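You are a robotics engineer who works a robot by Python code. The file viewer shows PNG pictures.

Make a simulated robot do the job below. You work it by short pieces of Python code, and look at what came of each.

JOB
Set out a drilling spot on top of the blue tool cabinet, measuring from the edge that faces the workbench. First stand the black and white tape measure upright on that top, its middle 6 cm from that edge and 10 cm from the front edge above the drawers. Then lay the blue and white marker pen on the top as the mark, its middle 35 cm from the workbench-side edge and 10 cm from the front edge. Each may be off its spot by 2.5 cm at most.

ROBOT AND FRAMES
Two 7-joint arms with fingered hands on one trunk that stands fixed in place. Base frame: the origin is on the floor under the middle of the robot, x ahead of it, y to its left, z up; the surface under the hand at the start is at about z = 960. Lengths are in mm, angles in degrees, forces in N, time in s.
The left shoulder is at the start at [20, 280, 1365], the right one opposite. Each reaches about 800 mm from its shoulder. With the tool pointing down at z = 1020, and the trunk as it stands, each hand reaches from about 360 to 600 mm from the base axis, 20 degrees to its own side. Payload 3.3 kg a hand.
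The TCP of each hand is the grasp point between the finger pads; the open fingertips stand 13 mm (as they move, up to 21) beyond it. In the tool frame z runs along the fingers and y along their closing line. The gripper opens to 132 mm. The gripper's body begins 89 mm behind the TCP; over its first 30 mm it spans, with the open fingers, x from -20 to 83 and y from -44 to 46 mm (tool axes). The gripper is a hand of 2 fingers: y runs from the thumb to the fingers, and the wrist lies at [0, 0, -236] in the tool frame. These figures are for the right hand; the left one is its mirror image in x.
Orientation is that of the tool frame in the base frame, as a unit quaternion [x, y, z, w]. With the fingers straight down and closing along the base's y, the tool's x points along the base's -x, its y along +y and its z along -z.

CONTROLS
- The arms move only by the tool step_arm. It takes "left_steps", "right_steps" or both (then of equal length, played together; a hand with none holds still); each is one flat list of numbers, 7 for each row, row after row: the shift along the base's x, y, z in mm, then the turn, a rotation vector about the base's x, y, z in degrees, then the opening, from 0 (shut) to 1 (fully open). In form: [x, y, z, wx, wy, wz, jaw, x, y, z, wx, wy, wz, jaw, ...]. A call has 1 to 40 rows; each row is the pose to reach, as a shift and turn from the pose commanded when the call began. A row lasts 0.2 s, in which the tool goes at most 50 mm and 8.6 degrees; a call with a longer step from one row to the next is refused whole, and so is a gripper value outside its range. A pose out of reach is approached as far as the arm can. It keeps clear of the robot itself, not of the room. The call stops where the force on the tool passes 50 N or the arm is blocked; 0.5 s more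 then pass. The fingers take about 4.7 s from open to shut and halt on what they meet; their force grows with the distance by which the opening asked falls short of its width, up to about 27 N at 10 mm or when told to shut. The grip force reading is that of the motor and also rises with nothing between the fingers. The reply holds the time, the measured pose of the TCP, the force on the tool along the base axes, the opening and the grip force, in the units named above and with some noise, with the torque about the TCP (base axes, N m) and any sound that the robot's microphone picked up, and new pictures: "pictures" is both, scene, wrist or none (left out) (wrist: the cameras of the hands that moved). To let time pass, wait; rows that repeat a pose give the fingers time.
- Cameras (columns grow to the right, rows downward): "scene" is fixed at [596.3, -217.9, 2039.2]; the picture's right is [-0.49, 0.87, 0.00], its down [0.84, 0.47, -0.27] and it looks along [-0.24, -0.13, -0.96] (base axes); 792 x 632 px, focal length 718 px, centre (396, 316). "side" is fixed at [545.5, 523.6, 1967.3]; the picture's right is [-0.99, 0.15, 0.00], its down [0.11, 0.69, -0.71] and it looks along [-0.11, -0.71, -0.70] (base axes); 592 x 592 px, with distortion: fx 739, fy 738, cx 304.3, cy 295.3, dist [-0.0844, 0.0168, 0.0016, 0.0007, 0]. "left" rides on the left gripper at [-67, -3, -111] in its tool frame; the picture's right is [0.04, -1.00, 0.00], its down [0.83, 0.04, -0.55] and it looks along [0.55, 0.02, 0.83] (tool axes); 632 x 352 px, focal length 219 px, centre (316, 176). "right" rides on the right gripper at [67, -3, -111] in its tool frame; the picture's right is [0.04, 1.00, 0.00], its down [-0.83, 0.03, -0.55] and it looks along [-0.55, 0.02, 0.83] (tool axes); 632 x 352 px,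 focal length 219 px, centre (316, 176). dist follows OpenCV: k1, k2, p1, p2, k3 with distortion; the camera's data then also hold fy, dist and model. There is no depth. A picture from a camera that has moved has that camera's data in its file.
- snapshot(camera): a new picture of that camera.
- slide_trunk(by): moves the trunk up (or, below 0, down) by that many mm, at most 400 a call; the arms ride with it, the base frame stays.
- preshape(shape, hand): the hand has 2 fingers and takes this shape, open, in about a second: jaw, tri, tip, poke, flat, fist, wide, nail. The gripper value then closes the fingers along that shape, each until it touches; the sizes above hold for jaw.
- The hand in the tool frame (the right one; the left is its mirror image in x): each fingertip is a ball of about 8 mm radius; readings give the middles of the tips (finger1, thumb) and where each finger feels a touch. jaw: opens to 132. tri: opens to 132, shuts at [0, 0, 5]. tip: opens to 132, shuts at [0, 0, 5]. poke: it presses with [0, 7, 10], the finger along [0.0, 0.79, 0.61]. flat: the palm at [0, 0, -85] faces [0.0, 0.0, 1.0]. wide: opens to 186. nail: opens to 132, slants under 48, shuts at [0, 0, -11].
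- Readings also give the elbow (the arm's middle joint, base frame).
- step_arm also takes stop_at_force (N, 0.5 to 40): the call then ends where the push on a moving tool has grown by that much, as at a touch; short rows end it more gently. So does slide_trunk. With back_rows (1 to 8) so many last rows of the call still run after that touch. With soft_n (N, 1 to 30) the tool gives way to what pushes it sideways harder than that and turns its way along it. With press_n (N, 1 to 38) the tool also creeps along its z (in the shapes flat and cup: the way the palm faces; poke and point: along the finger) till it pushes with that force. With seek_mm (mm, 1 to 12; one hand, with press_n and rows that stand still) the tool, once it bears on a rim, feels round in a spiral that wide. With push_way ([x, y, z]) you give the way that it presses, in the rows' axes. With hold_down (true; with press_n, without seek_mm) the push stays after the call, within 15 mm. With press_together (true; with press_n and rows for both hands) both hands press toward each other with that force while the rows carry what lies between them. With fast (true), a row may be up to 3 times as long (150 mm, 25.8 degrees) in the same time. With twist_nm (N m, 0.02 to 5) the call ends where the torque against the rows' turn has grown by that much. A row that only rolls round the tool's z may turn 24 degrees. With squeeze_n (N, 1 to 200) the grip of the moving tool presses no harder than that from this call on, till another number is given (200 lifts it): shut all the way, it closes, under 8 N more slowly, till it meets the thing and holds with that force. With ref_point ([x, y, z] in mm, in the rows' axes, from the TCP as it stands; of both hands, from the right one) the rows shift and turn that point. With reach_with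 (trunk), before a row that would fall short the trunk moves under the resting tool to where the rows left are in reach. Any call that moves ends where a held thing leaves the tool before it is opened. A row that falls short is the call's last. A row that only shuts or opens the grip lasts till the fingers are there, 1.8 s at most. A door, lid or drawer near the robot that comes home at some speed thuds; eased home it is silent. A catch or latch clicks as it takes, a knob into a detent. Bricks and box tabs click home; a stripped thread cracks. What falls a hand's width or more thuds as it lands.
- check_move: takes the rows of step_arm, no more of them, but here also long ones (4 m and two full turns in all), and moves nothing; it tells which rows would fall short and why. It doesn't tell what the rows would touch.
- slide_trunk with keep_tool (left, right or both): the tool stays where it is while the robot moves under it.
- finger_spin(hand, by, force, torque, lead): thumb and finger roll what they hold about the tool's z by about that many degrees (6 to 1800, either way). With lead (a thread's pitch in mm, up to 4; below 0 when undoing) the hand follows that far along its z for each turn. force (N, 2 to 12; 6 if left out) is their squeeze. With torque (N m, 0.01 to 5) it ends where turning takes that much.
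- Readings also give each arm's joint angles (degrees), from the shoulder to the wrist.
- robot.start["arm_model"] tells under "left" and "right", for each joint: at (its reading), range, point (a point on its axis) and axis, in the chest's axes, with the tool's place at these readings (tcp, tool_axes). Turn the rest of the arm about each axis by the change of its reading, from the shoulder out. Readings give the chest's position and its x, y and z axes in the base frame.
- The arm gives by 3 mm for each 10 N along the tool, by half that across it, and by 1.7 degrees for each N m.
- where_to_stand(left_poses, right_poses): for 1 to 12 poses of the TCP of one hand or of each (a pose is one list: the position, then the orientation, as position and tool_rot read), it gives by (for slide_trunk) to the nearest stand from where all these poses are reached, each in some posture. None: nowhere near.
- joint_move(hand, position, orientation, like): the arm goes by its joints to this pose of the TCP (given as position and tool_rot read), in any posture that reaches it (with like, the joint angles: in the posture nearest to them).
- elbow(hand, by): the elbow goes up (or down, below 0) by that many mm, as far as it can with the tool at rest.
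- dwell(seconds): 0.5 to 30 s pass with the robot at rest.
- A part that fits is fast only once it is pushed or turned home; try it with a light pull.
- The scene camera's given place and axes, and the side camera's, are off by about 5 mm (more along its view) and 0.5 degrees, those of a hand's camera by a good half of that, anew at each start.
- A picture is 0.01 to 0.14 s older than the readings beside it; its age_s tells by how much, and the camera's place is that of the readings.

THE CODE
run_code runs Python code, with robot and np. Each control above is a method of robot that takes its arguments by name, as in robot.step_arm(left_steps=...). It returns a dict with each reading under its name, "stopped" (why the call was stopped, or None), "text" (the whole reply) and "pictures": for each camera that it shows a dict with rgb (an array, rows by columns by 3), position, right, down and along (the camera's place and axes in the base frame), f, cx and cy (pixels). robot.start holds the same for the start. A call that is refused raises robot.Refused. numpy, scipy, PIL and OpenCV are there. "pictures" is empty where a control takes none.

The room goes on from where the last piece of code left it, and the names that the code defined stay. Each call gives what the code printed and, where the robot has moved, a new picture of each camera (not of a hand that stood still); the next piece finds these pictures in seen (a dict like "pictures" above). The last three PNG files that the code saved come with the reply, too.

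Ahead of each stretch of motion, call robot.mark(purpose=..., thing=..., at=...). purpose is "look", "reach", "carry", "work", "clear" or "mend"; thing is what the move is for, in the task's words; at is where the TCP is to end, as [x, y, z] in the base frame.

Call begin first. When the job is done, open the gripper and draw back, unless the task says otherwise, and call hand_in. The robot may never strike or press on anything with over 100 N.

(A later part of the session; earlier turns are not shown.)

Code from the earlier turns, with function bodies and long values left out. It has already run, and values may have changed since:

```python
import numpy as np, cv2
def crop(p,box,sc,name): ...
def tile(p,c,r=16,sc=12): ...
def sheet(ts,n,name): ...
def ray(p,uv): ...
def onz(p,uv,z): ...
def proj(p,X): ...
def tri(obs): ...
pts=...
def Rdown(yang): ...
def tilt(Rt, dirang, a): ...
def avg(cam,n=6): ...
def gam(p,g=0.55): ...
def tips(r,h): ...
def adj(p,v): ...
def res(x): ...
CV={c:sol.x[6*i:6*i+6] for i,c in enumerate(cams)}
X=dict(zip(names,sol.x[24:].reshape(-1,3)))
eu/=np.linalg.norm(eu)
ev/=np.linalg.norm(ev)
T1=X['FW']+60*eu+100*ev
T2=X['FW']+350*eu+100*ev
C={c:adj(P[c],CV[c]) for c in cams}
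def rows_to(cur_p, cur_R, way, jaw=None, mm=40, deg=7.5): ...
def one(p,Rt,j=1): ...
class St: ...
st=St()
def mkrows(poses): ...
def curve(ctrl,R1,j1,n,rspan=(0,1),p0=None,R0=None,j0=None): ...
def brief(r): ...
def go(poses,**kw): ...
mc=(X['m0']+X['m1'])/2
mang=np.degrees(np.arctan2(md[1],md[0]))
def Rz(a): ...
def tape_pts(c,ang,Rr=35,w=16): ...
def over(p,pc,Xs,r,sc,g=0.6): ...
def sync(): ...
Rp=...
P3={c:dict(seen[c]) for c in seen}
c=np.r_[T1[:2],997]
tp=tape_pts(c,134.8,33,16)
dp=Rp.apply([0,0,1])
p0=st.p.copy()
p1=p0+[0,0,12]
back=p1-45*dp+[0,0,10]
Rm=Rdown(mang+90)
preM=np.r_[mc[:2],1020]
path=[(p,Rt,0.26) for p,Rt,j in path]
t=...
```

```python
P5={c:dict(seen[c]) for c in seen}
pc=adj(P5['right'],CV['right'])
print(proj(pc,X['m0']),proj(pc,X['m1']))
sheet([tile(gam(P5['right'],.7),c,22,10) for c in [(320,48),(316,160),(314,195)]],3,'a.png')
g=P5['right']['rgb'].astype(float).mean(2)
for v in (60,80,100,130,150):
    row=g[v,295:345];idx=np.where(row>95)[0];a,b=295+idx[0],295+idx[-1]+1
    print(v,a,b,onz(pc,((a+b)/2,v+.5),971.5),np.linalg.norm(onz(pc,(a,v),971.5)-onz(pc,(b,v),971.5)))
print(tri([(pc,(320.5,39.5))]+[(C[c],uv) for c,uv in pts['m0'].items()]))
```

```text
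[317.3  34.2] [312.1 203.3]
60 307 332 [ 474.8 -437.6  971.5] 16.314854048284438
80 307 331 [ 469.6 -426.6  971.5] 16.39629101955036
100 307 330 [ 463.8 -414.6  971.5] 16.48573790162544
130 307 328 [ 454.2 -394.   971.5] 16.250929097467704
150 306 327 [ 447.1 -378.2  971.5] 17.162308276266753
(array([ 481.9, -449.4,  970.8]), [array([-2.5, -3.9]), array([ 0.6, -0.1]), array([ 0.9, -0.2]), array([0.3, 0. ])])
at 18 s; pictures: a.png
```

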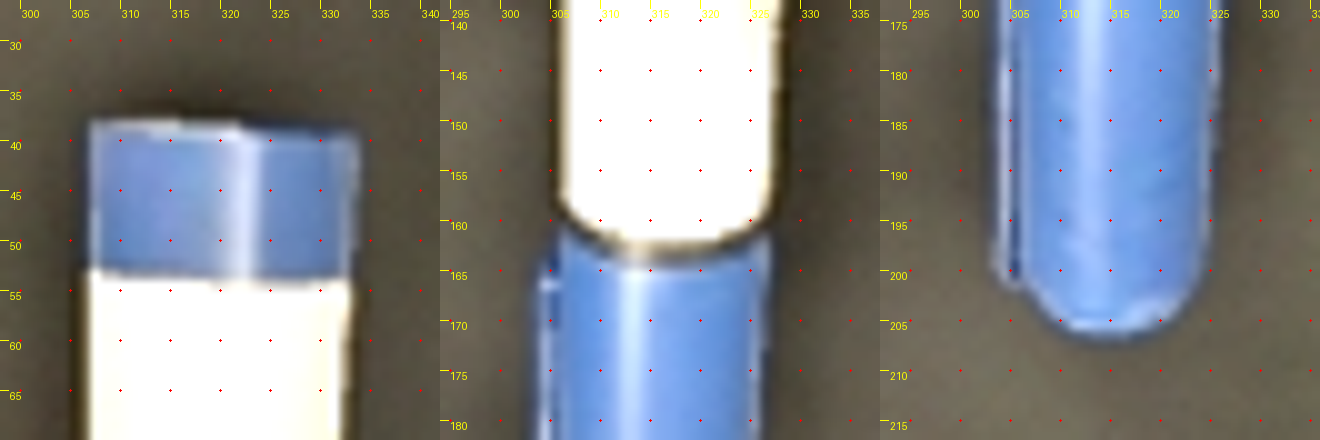

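```python
sync(); mc=np.array([452.3,-387,971.])
gM=np.r_[mc[:2],967]
r=go(curve([gM],Rm,0.24,5))
if not r['stopped']:
    r=go([(gM,Rm,0.24)]*4,press_n=3); sync()
    if r['right_wrist_force'][2]>1.5:
        r=go([(st.p,Rm,0.0)]*5,press_n=3,squeeze_n=5); sync()
```

```text
time_s: 19.0
right_position: [450.9, -386.4, 967.4]
right_tool_rot: [0.843, -0.538, -0.001, -0.002]
right_wrist_force: [-0.4, -0.7, 0.4]
right_wrist_torque: [-0.01, 0.0, -0.01]
right_width: 31.1
right_grip_force: 0.1
right_shape: nail
right_fingertips: [[-0.3, 23.5, -9.7], [-0.9, -25.5, -11.4]]
right_joint angles: [90.9, -9.6, 117.8, 68.5, 64.3, 10.3, 4.0]
right_elbow: [312.3, -259.0, 1355.5]
right joints allow a turn about the tool's z of: [180.0, -190.0]
trunk travel left (down, up): [-646.0, 115.0]
chest position: [5.2, -1.9, 1365.8]
time_s: 20.2
right_position: [451.0, -385.9, 962.1]
right_tool_rot: [0.843, -0.538, -0.001, -0.002]
right_wrist_force: [-0.8, 0.6, -0.1]
right_mean force: [0.17, 0.01, -0.15]
right_wrist_torque: [0.03, 0.02, 0.01]
right_width: 31.1
right_grip_force: 0.1
right_shape: nail
right_fingertips: [[-0.3, 23.5, -9.7], [-0.9, -25.5, -11.4]]
right_joint angles: [90.4, -9.4, 117.9, 68.2, 63.9, 10.0, 4.0]
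right_elbow: [313.5, -254.1, 1351.9]
right joints allow a turn about the tool's z of: [180.0, -190.0]
trunk travel left (down, up): [-646.0, 115.0]
chest position: [5.2, -1.9, 1365.8]
at 20 s; pictures: scene, right, side
```

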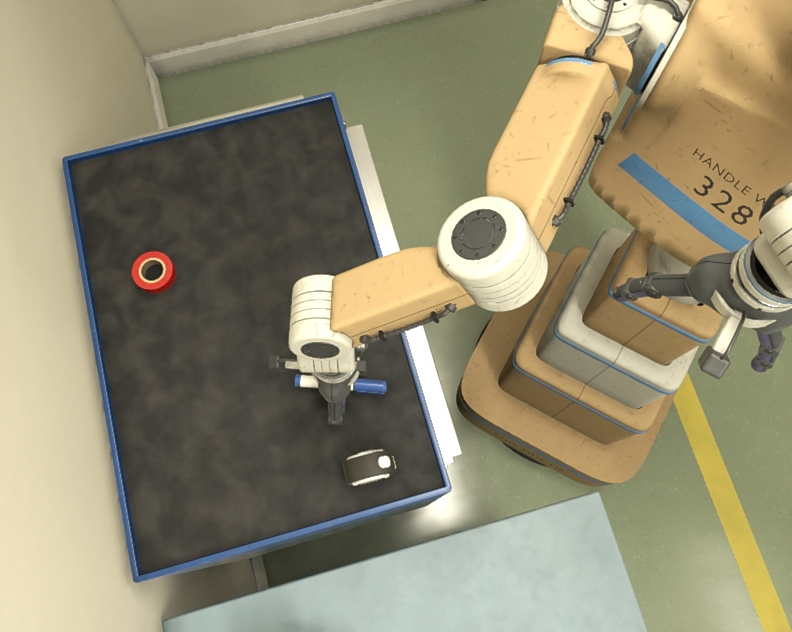

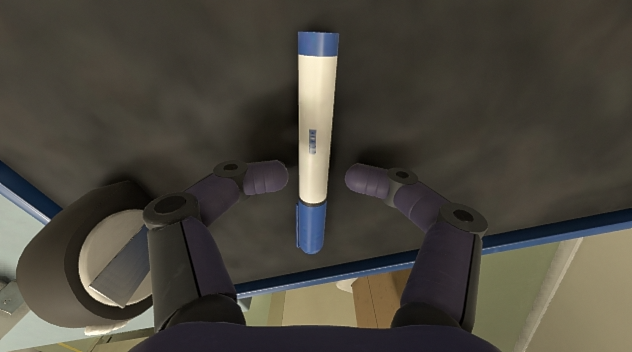

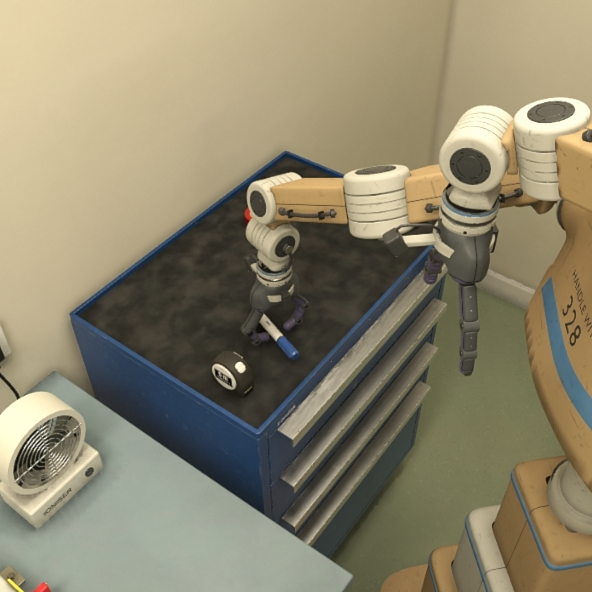

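```python
r=go([(st.p,Rm,0.24)]*6,press_n=3); sync()
if r['right_wrist_force'][2]>1.3 or 'right_touch' in r:
    r=go([(st.p,Rm,0.0)]*5,press_n=3,squeeze_n=5); sync()
```

```text
time_s: 21.9
right_position: [451.2, -386.7, 957.8]
right_tool_rot: [0.843, -0.538, -0.001, -0.002]
right_wrist_force: [-0.6, -0.2, 1.0]
right_mean force: [0.17, -0.11, 0.25]
right_wrist_torque: [0.0, 0.01, -0.02]
right_width: 31.5
right_grip_force: 0.0
right_shape: nail
right_fingertips: [[0.2, 23.3, -10.9], [-0.9, -25.5, -11.4]]
right_touch: [-, [-0.1, -25.1, -2.4]]
right_joint angles: [89.6, -9.2, 118.3, 67.2, 63.3, 9.9, 4.5]
right_elbow: [314.6, -261.5, 1349.2]
right joints allow a turn about the tool's z of: [180.0, -190.0]
trunk travel left (down, up): [-646.0, 115.0]
chest position: [5.0, -1.9, 1365.8]
time_s: 24.1
right_position: [451.7, -386.4, 956.6]
right_tool_rot: [0.843, -0.538, 0.0, -0.003]
right_wrist_force: [-0.1, -1.3, 2.6]
right_mean force: [0.45, -0.02, 2.59]
right_wrist_torque: [-0.02, 0.0, -0.02]
right_width: 13.2
right_grip_force: 4.8
right_shape: nail
right_fingertips: [[0.1, 13.0, -10.4], [-0.4, -16.1, -12.9]]
right_touch: [[-0.7, 9.4, -9.0], [-0.5, -11.7, -8.7]]
right_joint angles: [89.5, -9.1, 118.3, 67.3, 63.3, 9.7, 4.5]
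right_elbow: [313.1, -258.2, 1347.4]
right joints allow a turn about the tool's z of: [180.0, -190.0]
trunk travel left (down, up): [-646.0, 115.0]
chest position: [5.0, -1.6, 1365.8]
at 24 s; pictures: scene, right, side
```

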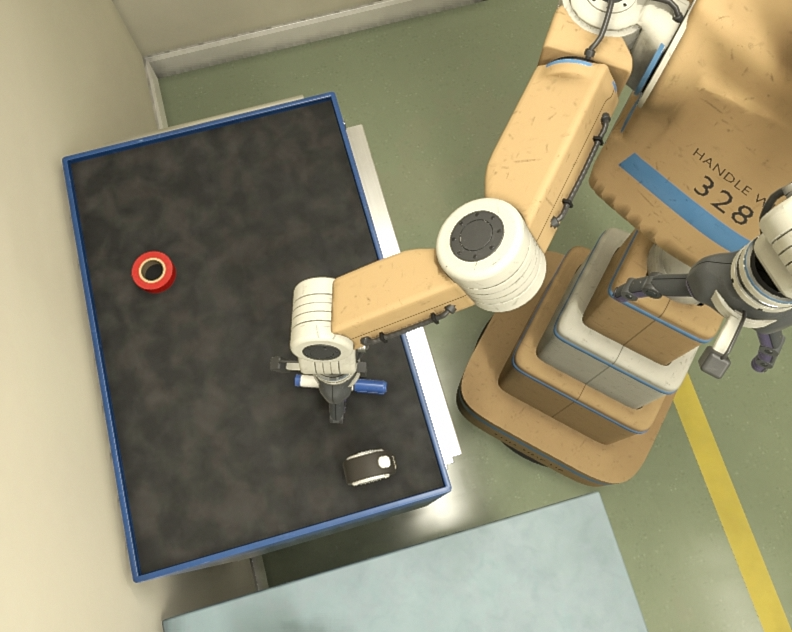

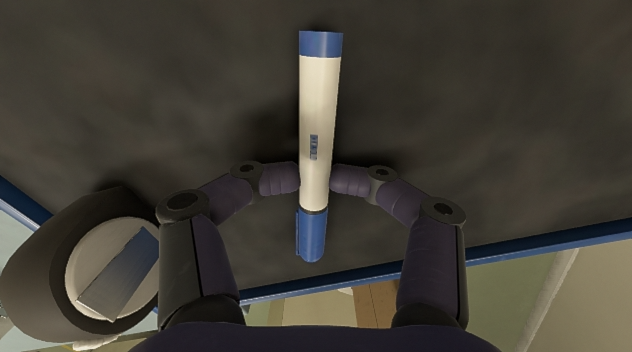

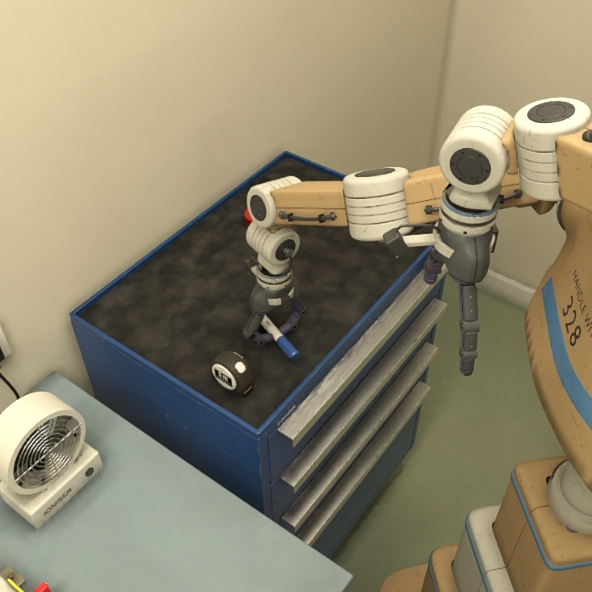

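```python
P6={c:dict(seen[c]) for c in seen}; pc=adj(P6['right'],CV['right'])
a=onz(pc,(321,32.5),969);b=onz(pc,(310.5,257),969);print(a,b,np.linalg.norm(a-b))
g0=st.p.copy(); off=((a+b)/2-g0)[:2]; print(off)
assert np.linalg.norm(off)<8
Pm=np.r_[T2[:2]-off,g0[2]+0.7]
robot.mark(purpose='carry',thing='blue and white marker pen',at=[float(v) for v in Pm])
up=g0+[0,0,20]
path=[(g0+[0,0,h],Rm,0.0) for h in (5,12,20)]+curve([up+[0,0,25],Pm+[0,0,50],Pm+[0,0,10]],Rm,0.0,10,p0=up)
r=go(path)
```

```text
[ 479.7 -445.7  969. ] [ 422.8 -321.4  969. ] 136.75373747249967
[-0.5  2.8]
time_s: 27.0
right_position: [331.2, -493.3, 965.3]
right_tool_rot: [0.843, -0.538, -0.002, -0.003]
right_wrist_force: [-0.1, -0.2, 0.1]
right_wrist_torque: [0.03, 0.01, 0.0]
right_width: 12.5
right_grip_force: 5.0
right_shape: nail
right_fingertips: [[0.1, 13.0, -10.4], [0.2, -16.3, -11.4]]
right_touch: [[0.6, 7.7, -10.6], [0.3, -9.2, -11.3]]
right_joint angles: [90.2, 0.5, 113.3, 92.8, 66.9, -1.2, -27.9]
right_elbow: [312.9, -310.9, 1356.6]
right joints allow a turn about the tool's z of: [210.0, -150.0]
trunk travel left (down, up): [-646.0, 115.0]
chest position: [4.2, -2.8, 1364.2]
at 27 s; pictures: scene, right, side
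```

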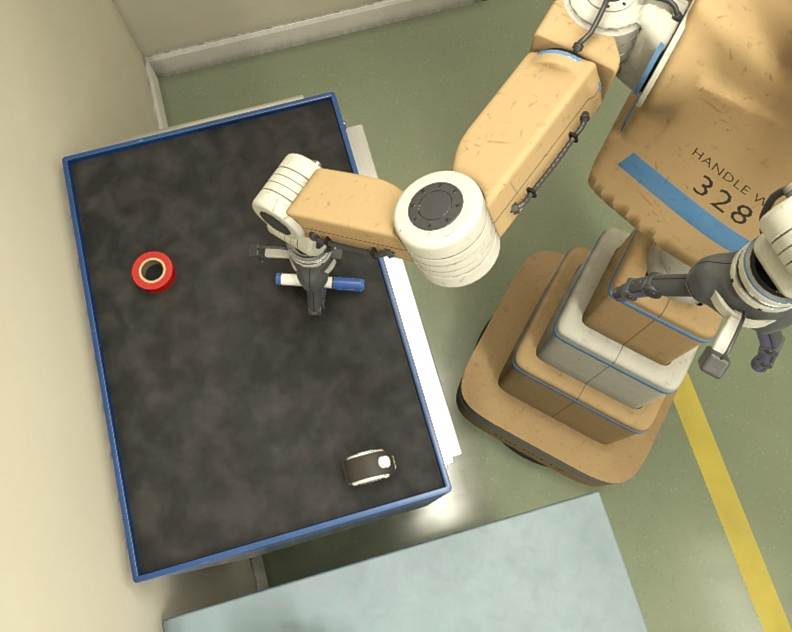

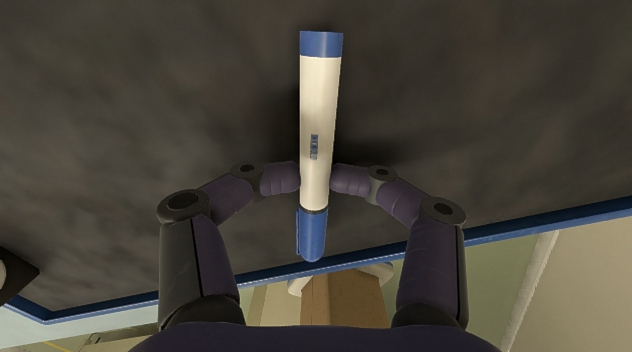

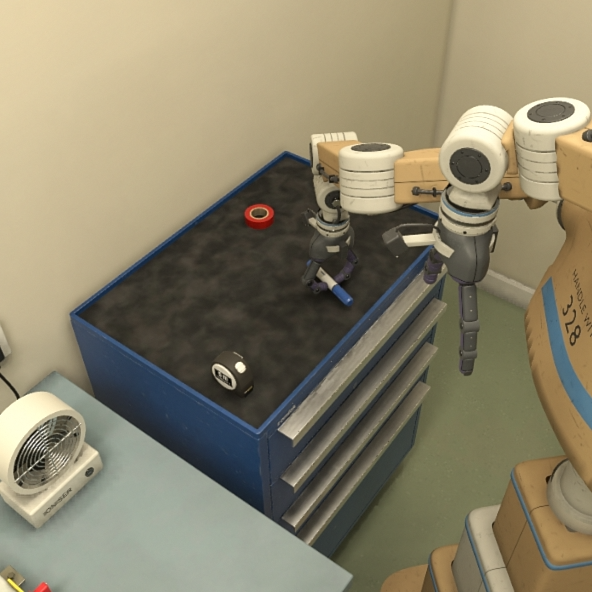

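```python
sync(); p0=st.p.copy()
r=go([(p0+[0,0,-h],Rm,0.0) for h in (3,5.5,7,8,8.8)],stop_at_force=2.5)
if r['right_position'][2]<958.3:
    robot.mark(purpose='clear',thing='blue and white marker pen',at=[float(p0[0]),float(p0[1]),1150.])
    r=go([(st.p,Rm,0.28)])
```

```text
time_s: 28.3
right_position: [330.3, -492.1, 957.4]
right_tool_rot: [0.843, -0.538, -0.001, -0.002]
right_wrist_force: [1.3, 0.0, 0.2]
right_wrist_torque: [-0.03, -0.02, 0.01]
right_width: 12.5
right_grip_force: 4.9
right_shape: nail
right_fingertips: [[0.1, 13.0, -10.4], [0.2, -16.3, -11.4]]
right_touch: [[0.1, 7.4, -11.1], [0.5, -9.2, -11.0]]
right_joint angles: [89.2, 0.5, 113.9, 92.2, 66.2, -2.1, -27.4]
right_elbow: [310.5, -309.7, 1348.1]
right joints allow a turn about the tool's z of: [210.0, -150.0]
trunk travel left (down, up): [-646.0, 115.0]
chest position: [4.1, -2.6, 1364.2]
time_s: 29.7
right_position: [330.3, -492.1, 957.7]
right_tool_rot: [0.843, -0.538, -0.001, -0.002]
right_wrist_force: [-0.7, 0.3, 0.7]
right_mean force: [0.06, 0.05, 0.58]
right_wrist_torque: [-0.02, 0.01, -0.02]
right_width: 36.5
right_grip_force: 0.1
right_shape: nail
right_fingertips: [[-0.7, 26.3, -10.4], [0.2, -27.9, -11.3]]
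right_touch: [[1.4, 21.7, -2.1], -]
right_joint angles: [89.2, 0.5, 113.9, 92.2, 66.3, -2.0, -27.4]
right_elbow: [312.8, -310.7, 1350.3]
right joints allow a turn about the tool's z of: [210.0, -150.0]
trunk travel left (down, up): [-646.0, 115.0]
chest position: [4.0, -2.4, 1364.2]
at 30 s; pictures: scene, right, side
```

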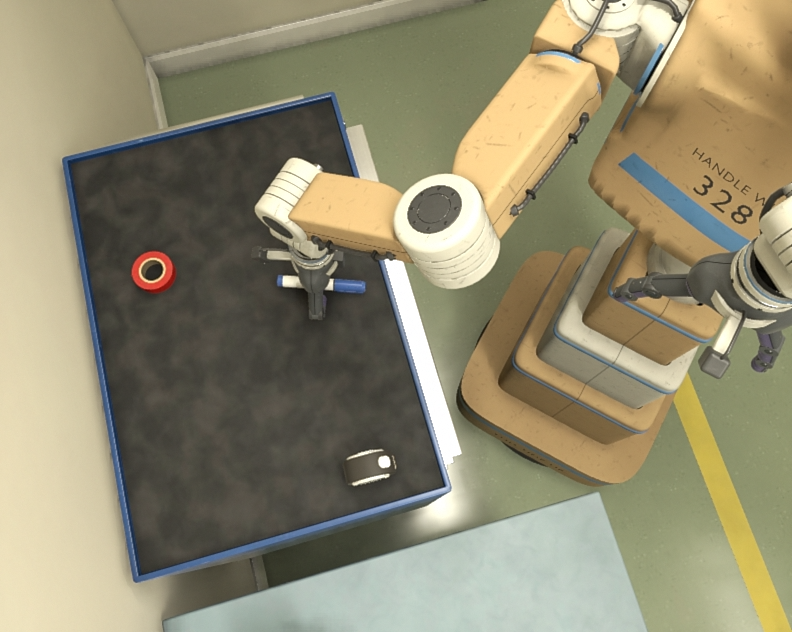

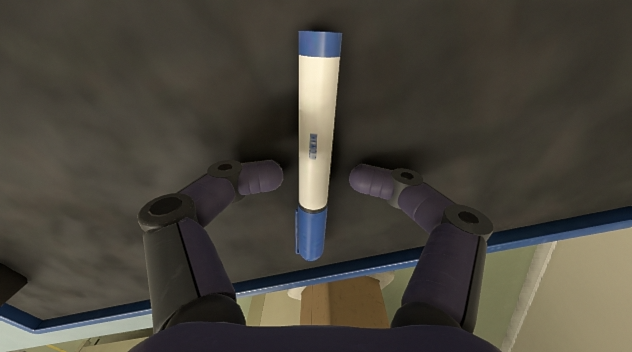

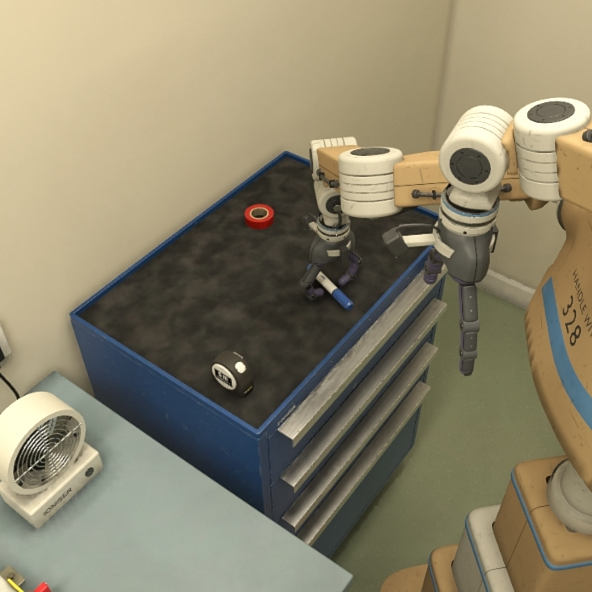

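```python
sync(); end=np.r_[st.p[:2],1150]
path=curve([end],Rm,1.0,12,rspan=(0.06,0.6))
t=robot.check_move(right_steps=mkrows(path))['text'];print(t)
if 'every row is in reach' in t: r=go(path)
```

```text
every row is in reach
right fingertips at the last pose, as now bent (base frame): [[308.0, -503.0, 1161.0], [358.0, -480.0, 1161.0]]
time_s: 32.6
right_position: [332.6, -493.0, 1148.4]
right_tool_rot: [0.843, -0.538, -0.001, -0.002]
right_wrist_force: [0.9, 0.3, -0.8]
right_wrist_torque: [-0.01, 0.03, -0.01]
right_width: 130.9
right_grip_force: 0.0
right_shape: nail
right_fingertips: [[-0.6, 73.4, 4.5], [-0.5, -74.6, 4.1]]
right_joint angles: [120.3, -2.7, 106.5, 103.5, 68.4, 25.7, -36.2]
right_elbow: [279.1, -292.2, 1506.2]
right joints allow a turn about the tool's z of: [220.0, -140.0]
trunk travel left (down, up): [-646.0, 115.0]
chest position: [3.9, -2.4, 1364.7]
at 33 s; pictures: scene, right, side
```

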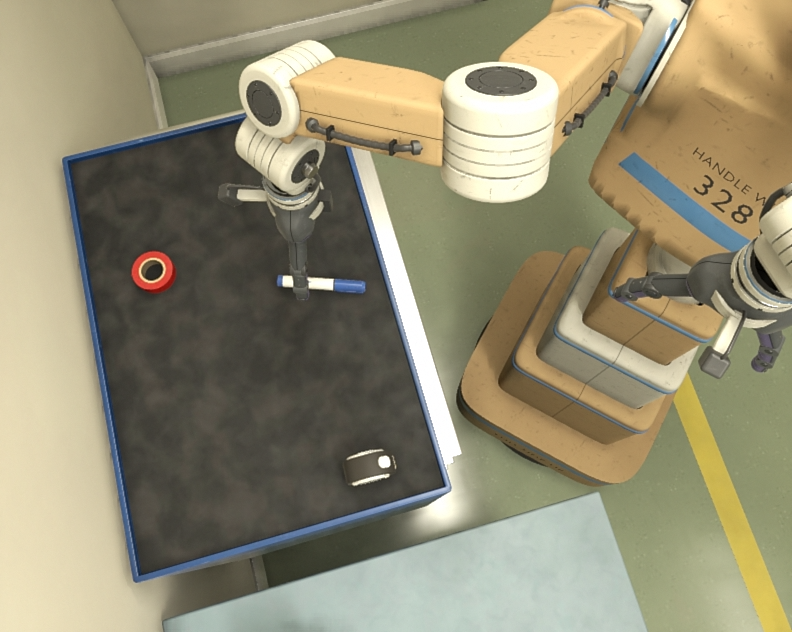

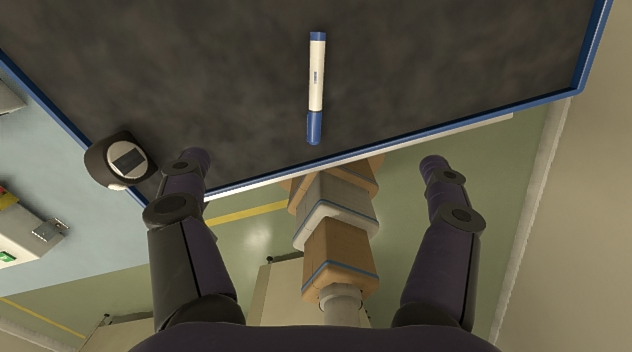

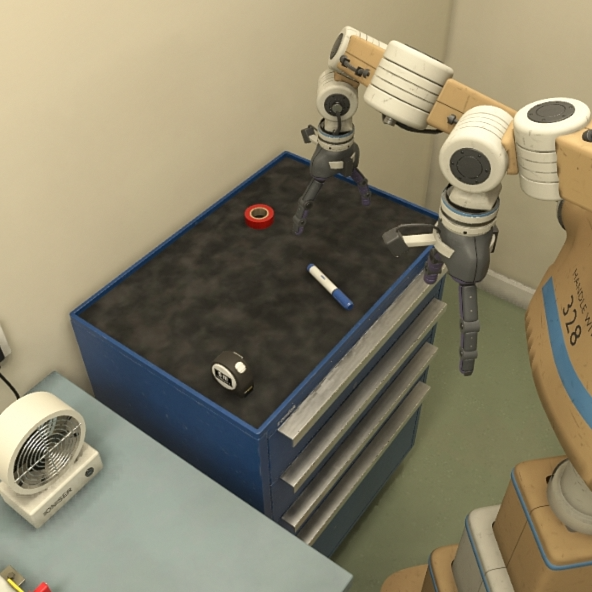

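```python
F={c:dict(seen[c]) for c in seen}
def uvw(x): d=(x-X['FW']);d[2]=0;return np.array([d@eu,d@ev])
print('marker scene',uvw((onz(C['scene'],(277,281.5),969)+onz(C['scene'],(365.5,287),969))/2))
print('marker side',uvw((onz(C['side'],(309,266.5),969)+onz(C['side'],(349.5,305.5),969))/2))
pc=adj(F['right'],CV['right']);print('marker hand',uvw((onz(pc,(318,32),969)+onz(pc,(313.5,144),969))/2))
print('tape scene',uvw(onz(C['scene'],(368.3,467.5),995)))
over(F['scene'],C['scene'],tape_pts(np.r_[T1[:2],995],134.8,33,16),40,9).save('a.png')
over(F['side'],C['side'],tape_pts(np.r_[T1[:2],995],134.8,33,16),40,9).save('b.png')
over(F['scene'],C['scene'],[np.r_[T2[:2],969]+k*np.array([np.cos(t),np.sin(t),0]) for k in (0,25) for t in np.linspace(0,6.283,24,endpoint=False)],60,6).save('c.png')
```

```text
marker scene [352.6 103.9]
marker side [354.2 106.9]
marker hand [350.7  99.9]
tape scene [ 61.5 106. ]
at 33 s; pictures: a.png, b.png, c.png
```

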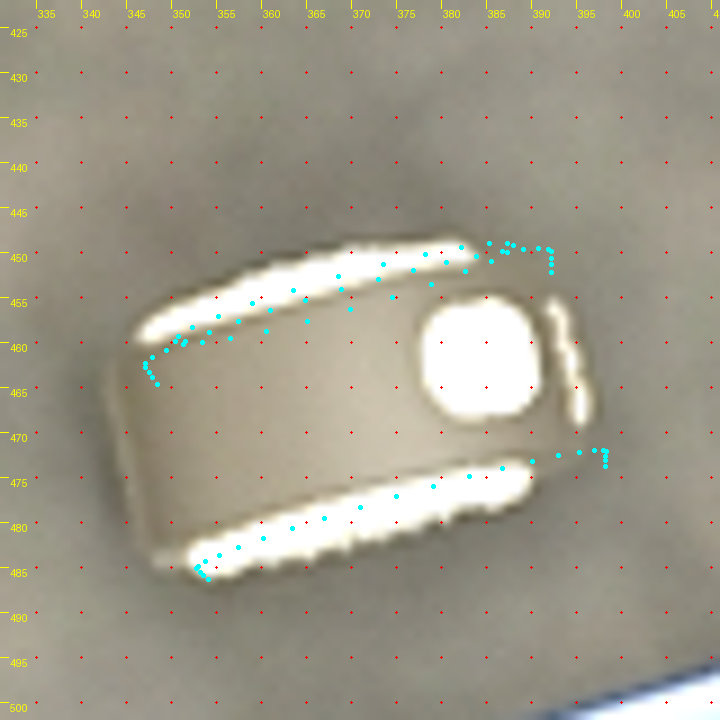

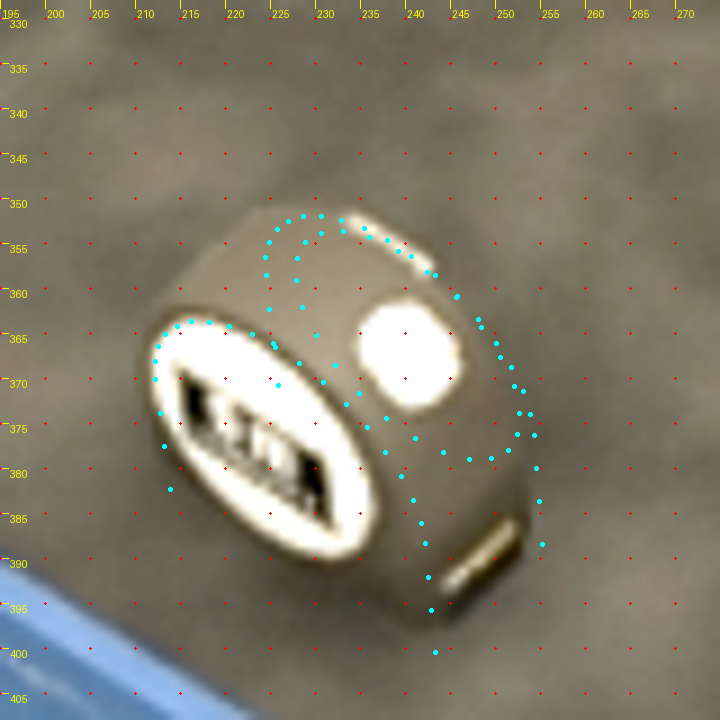

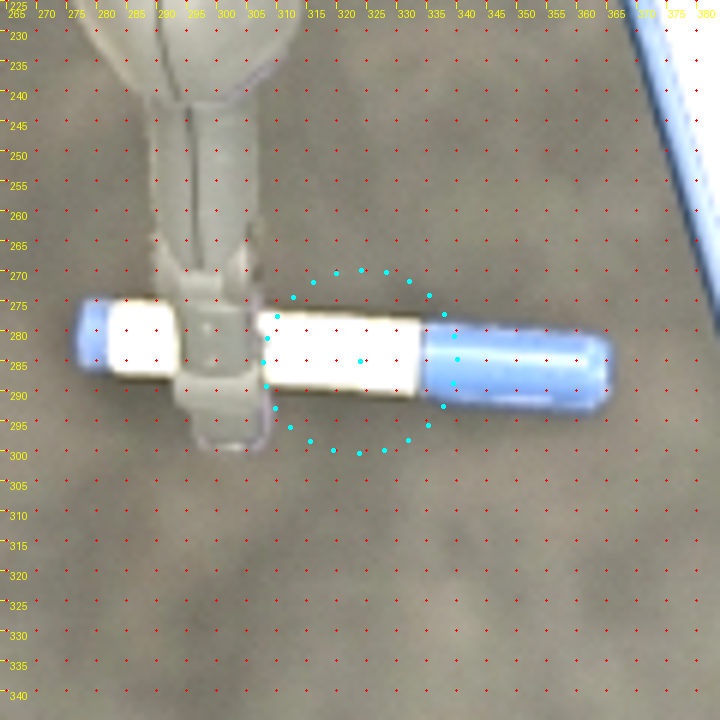

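Request:
hand_in()

```text
Handed in.
```

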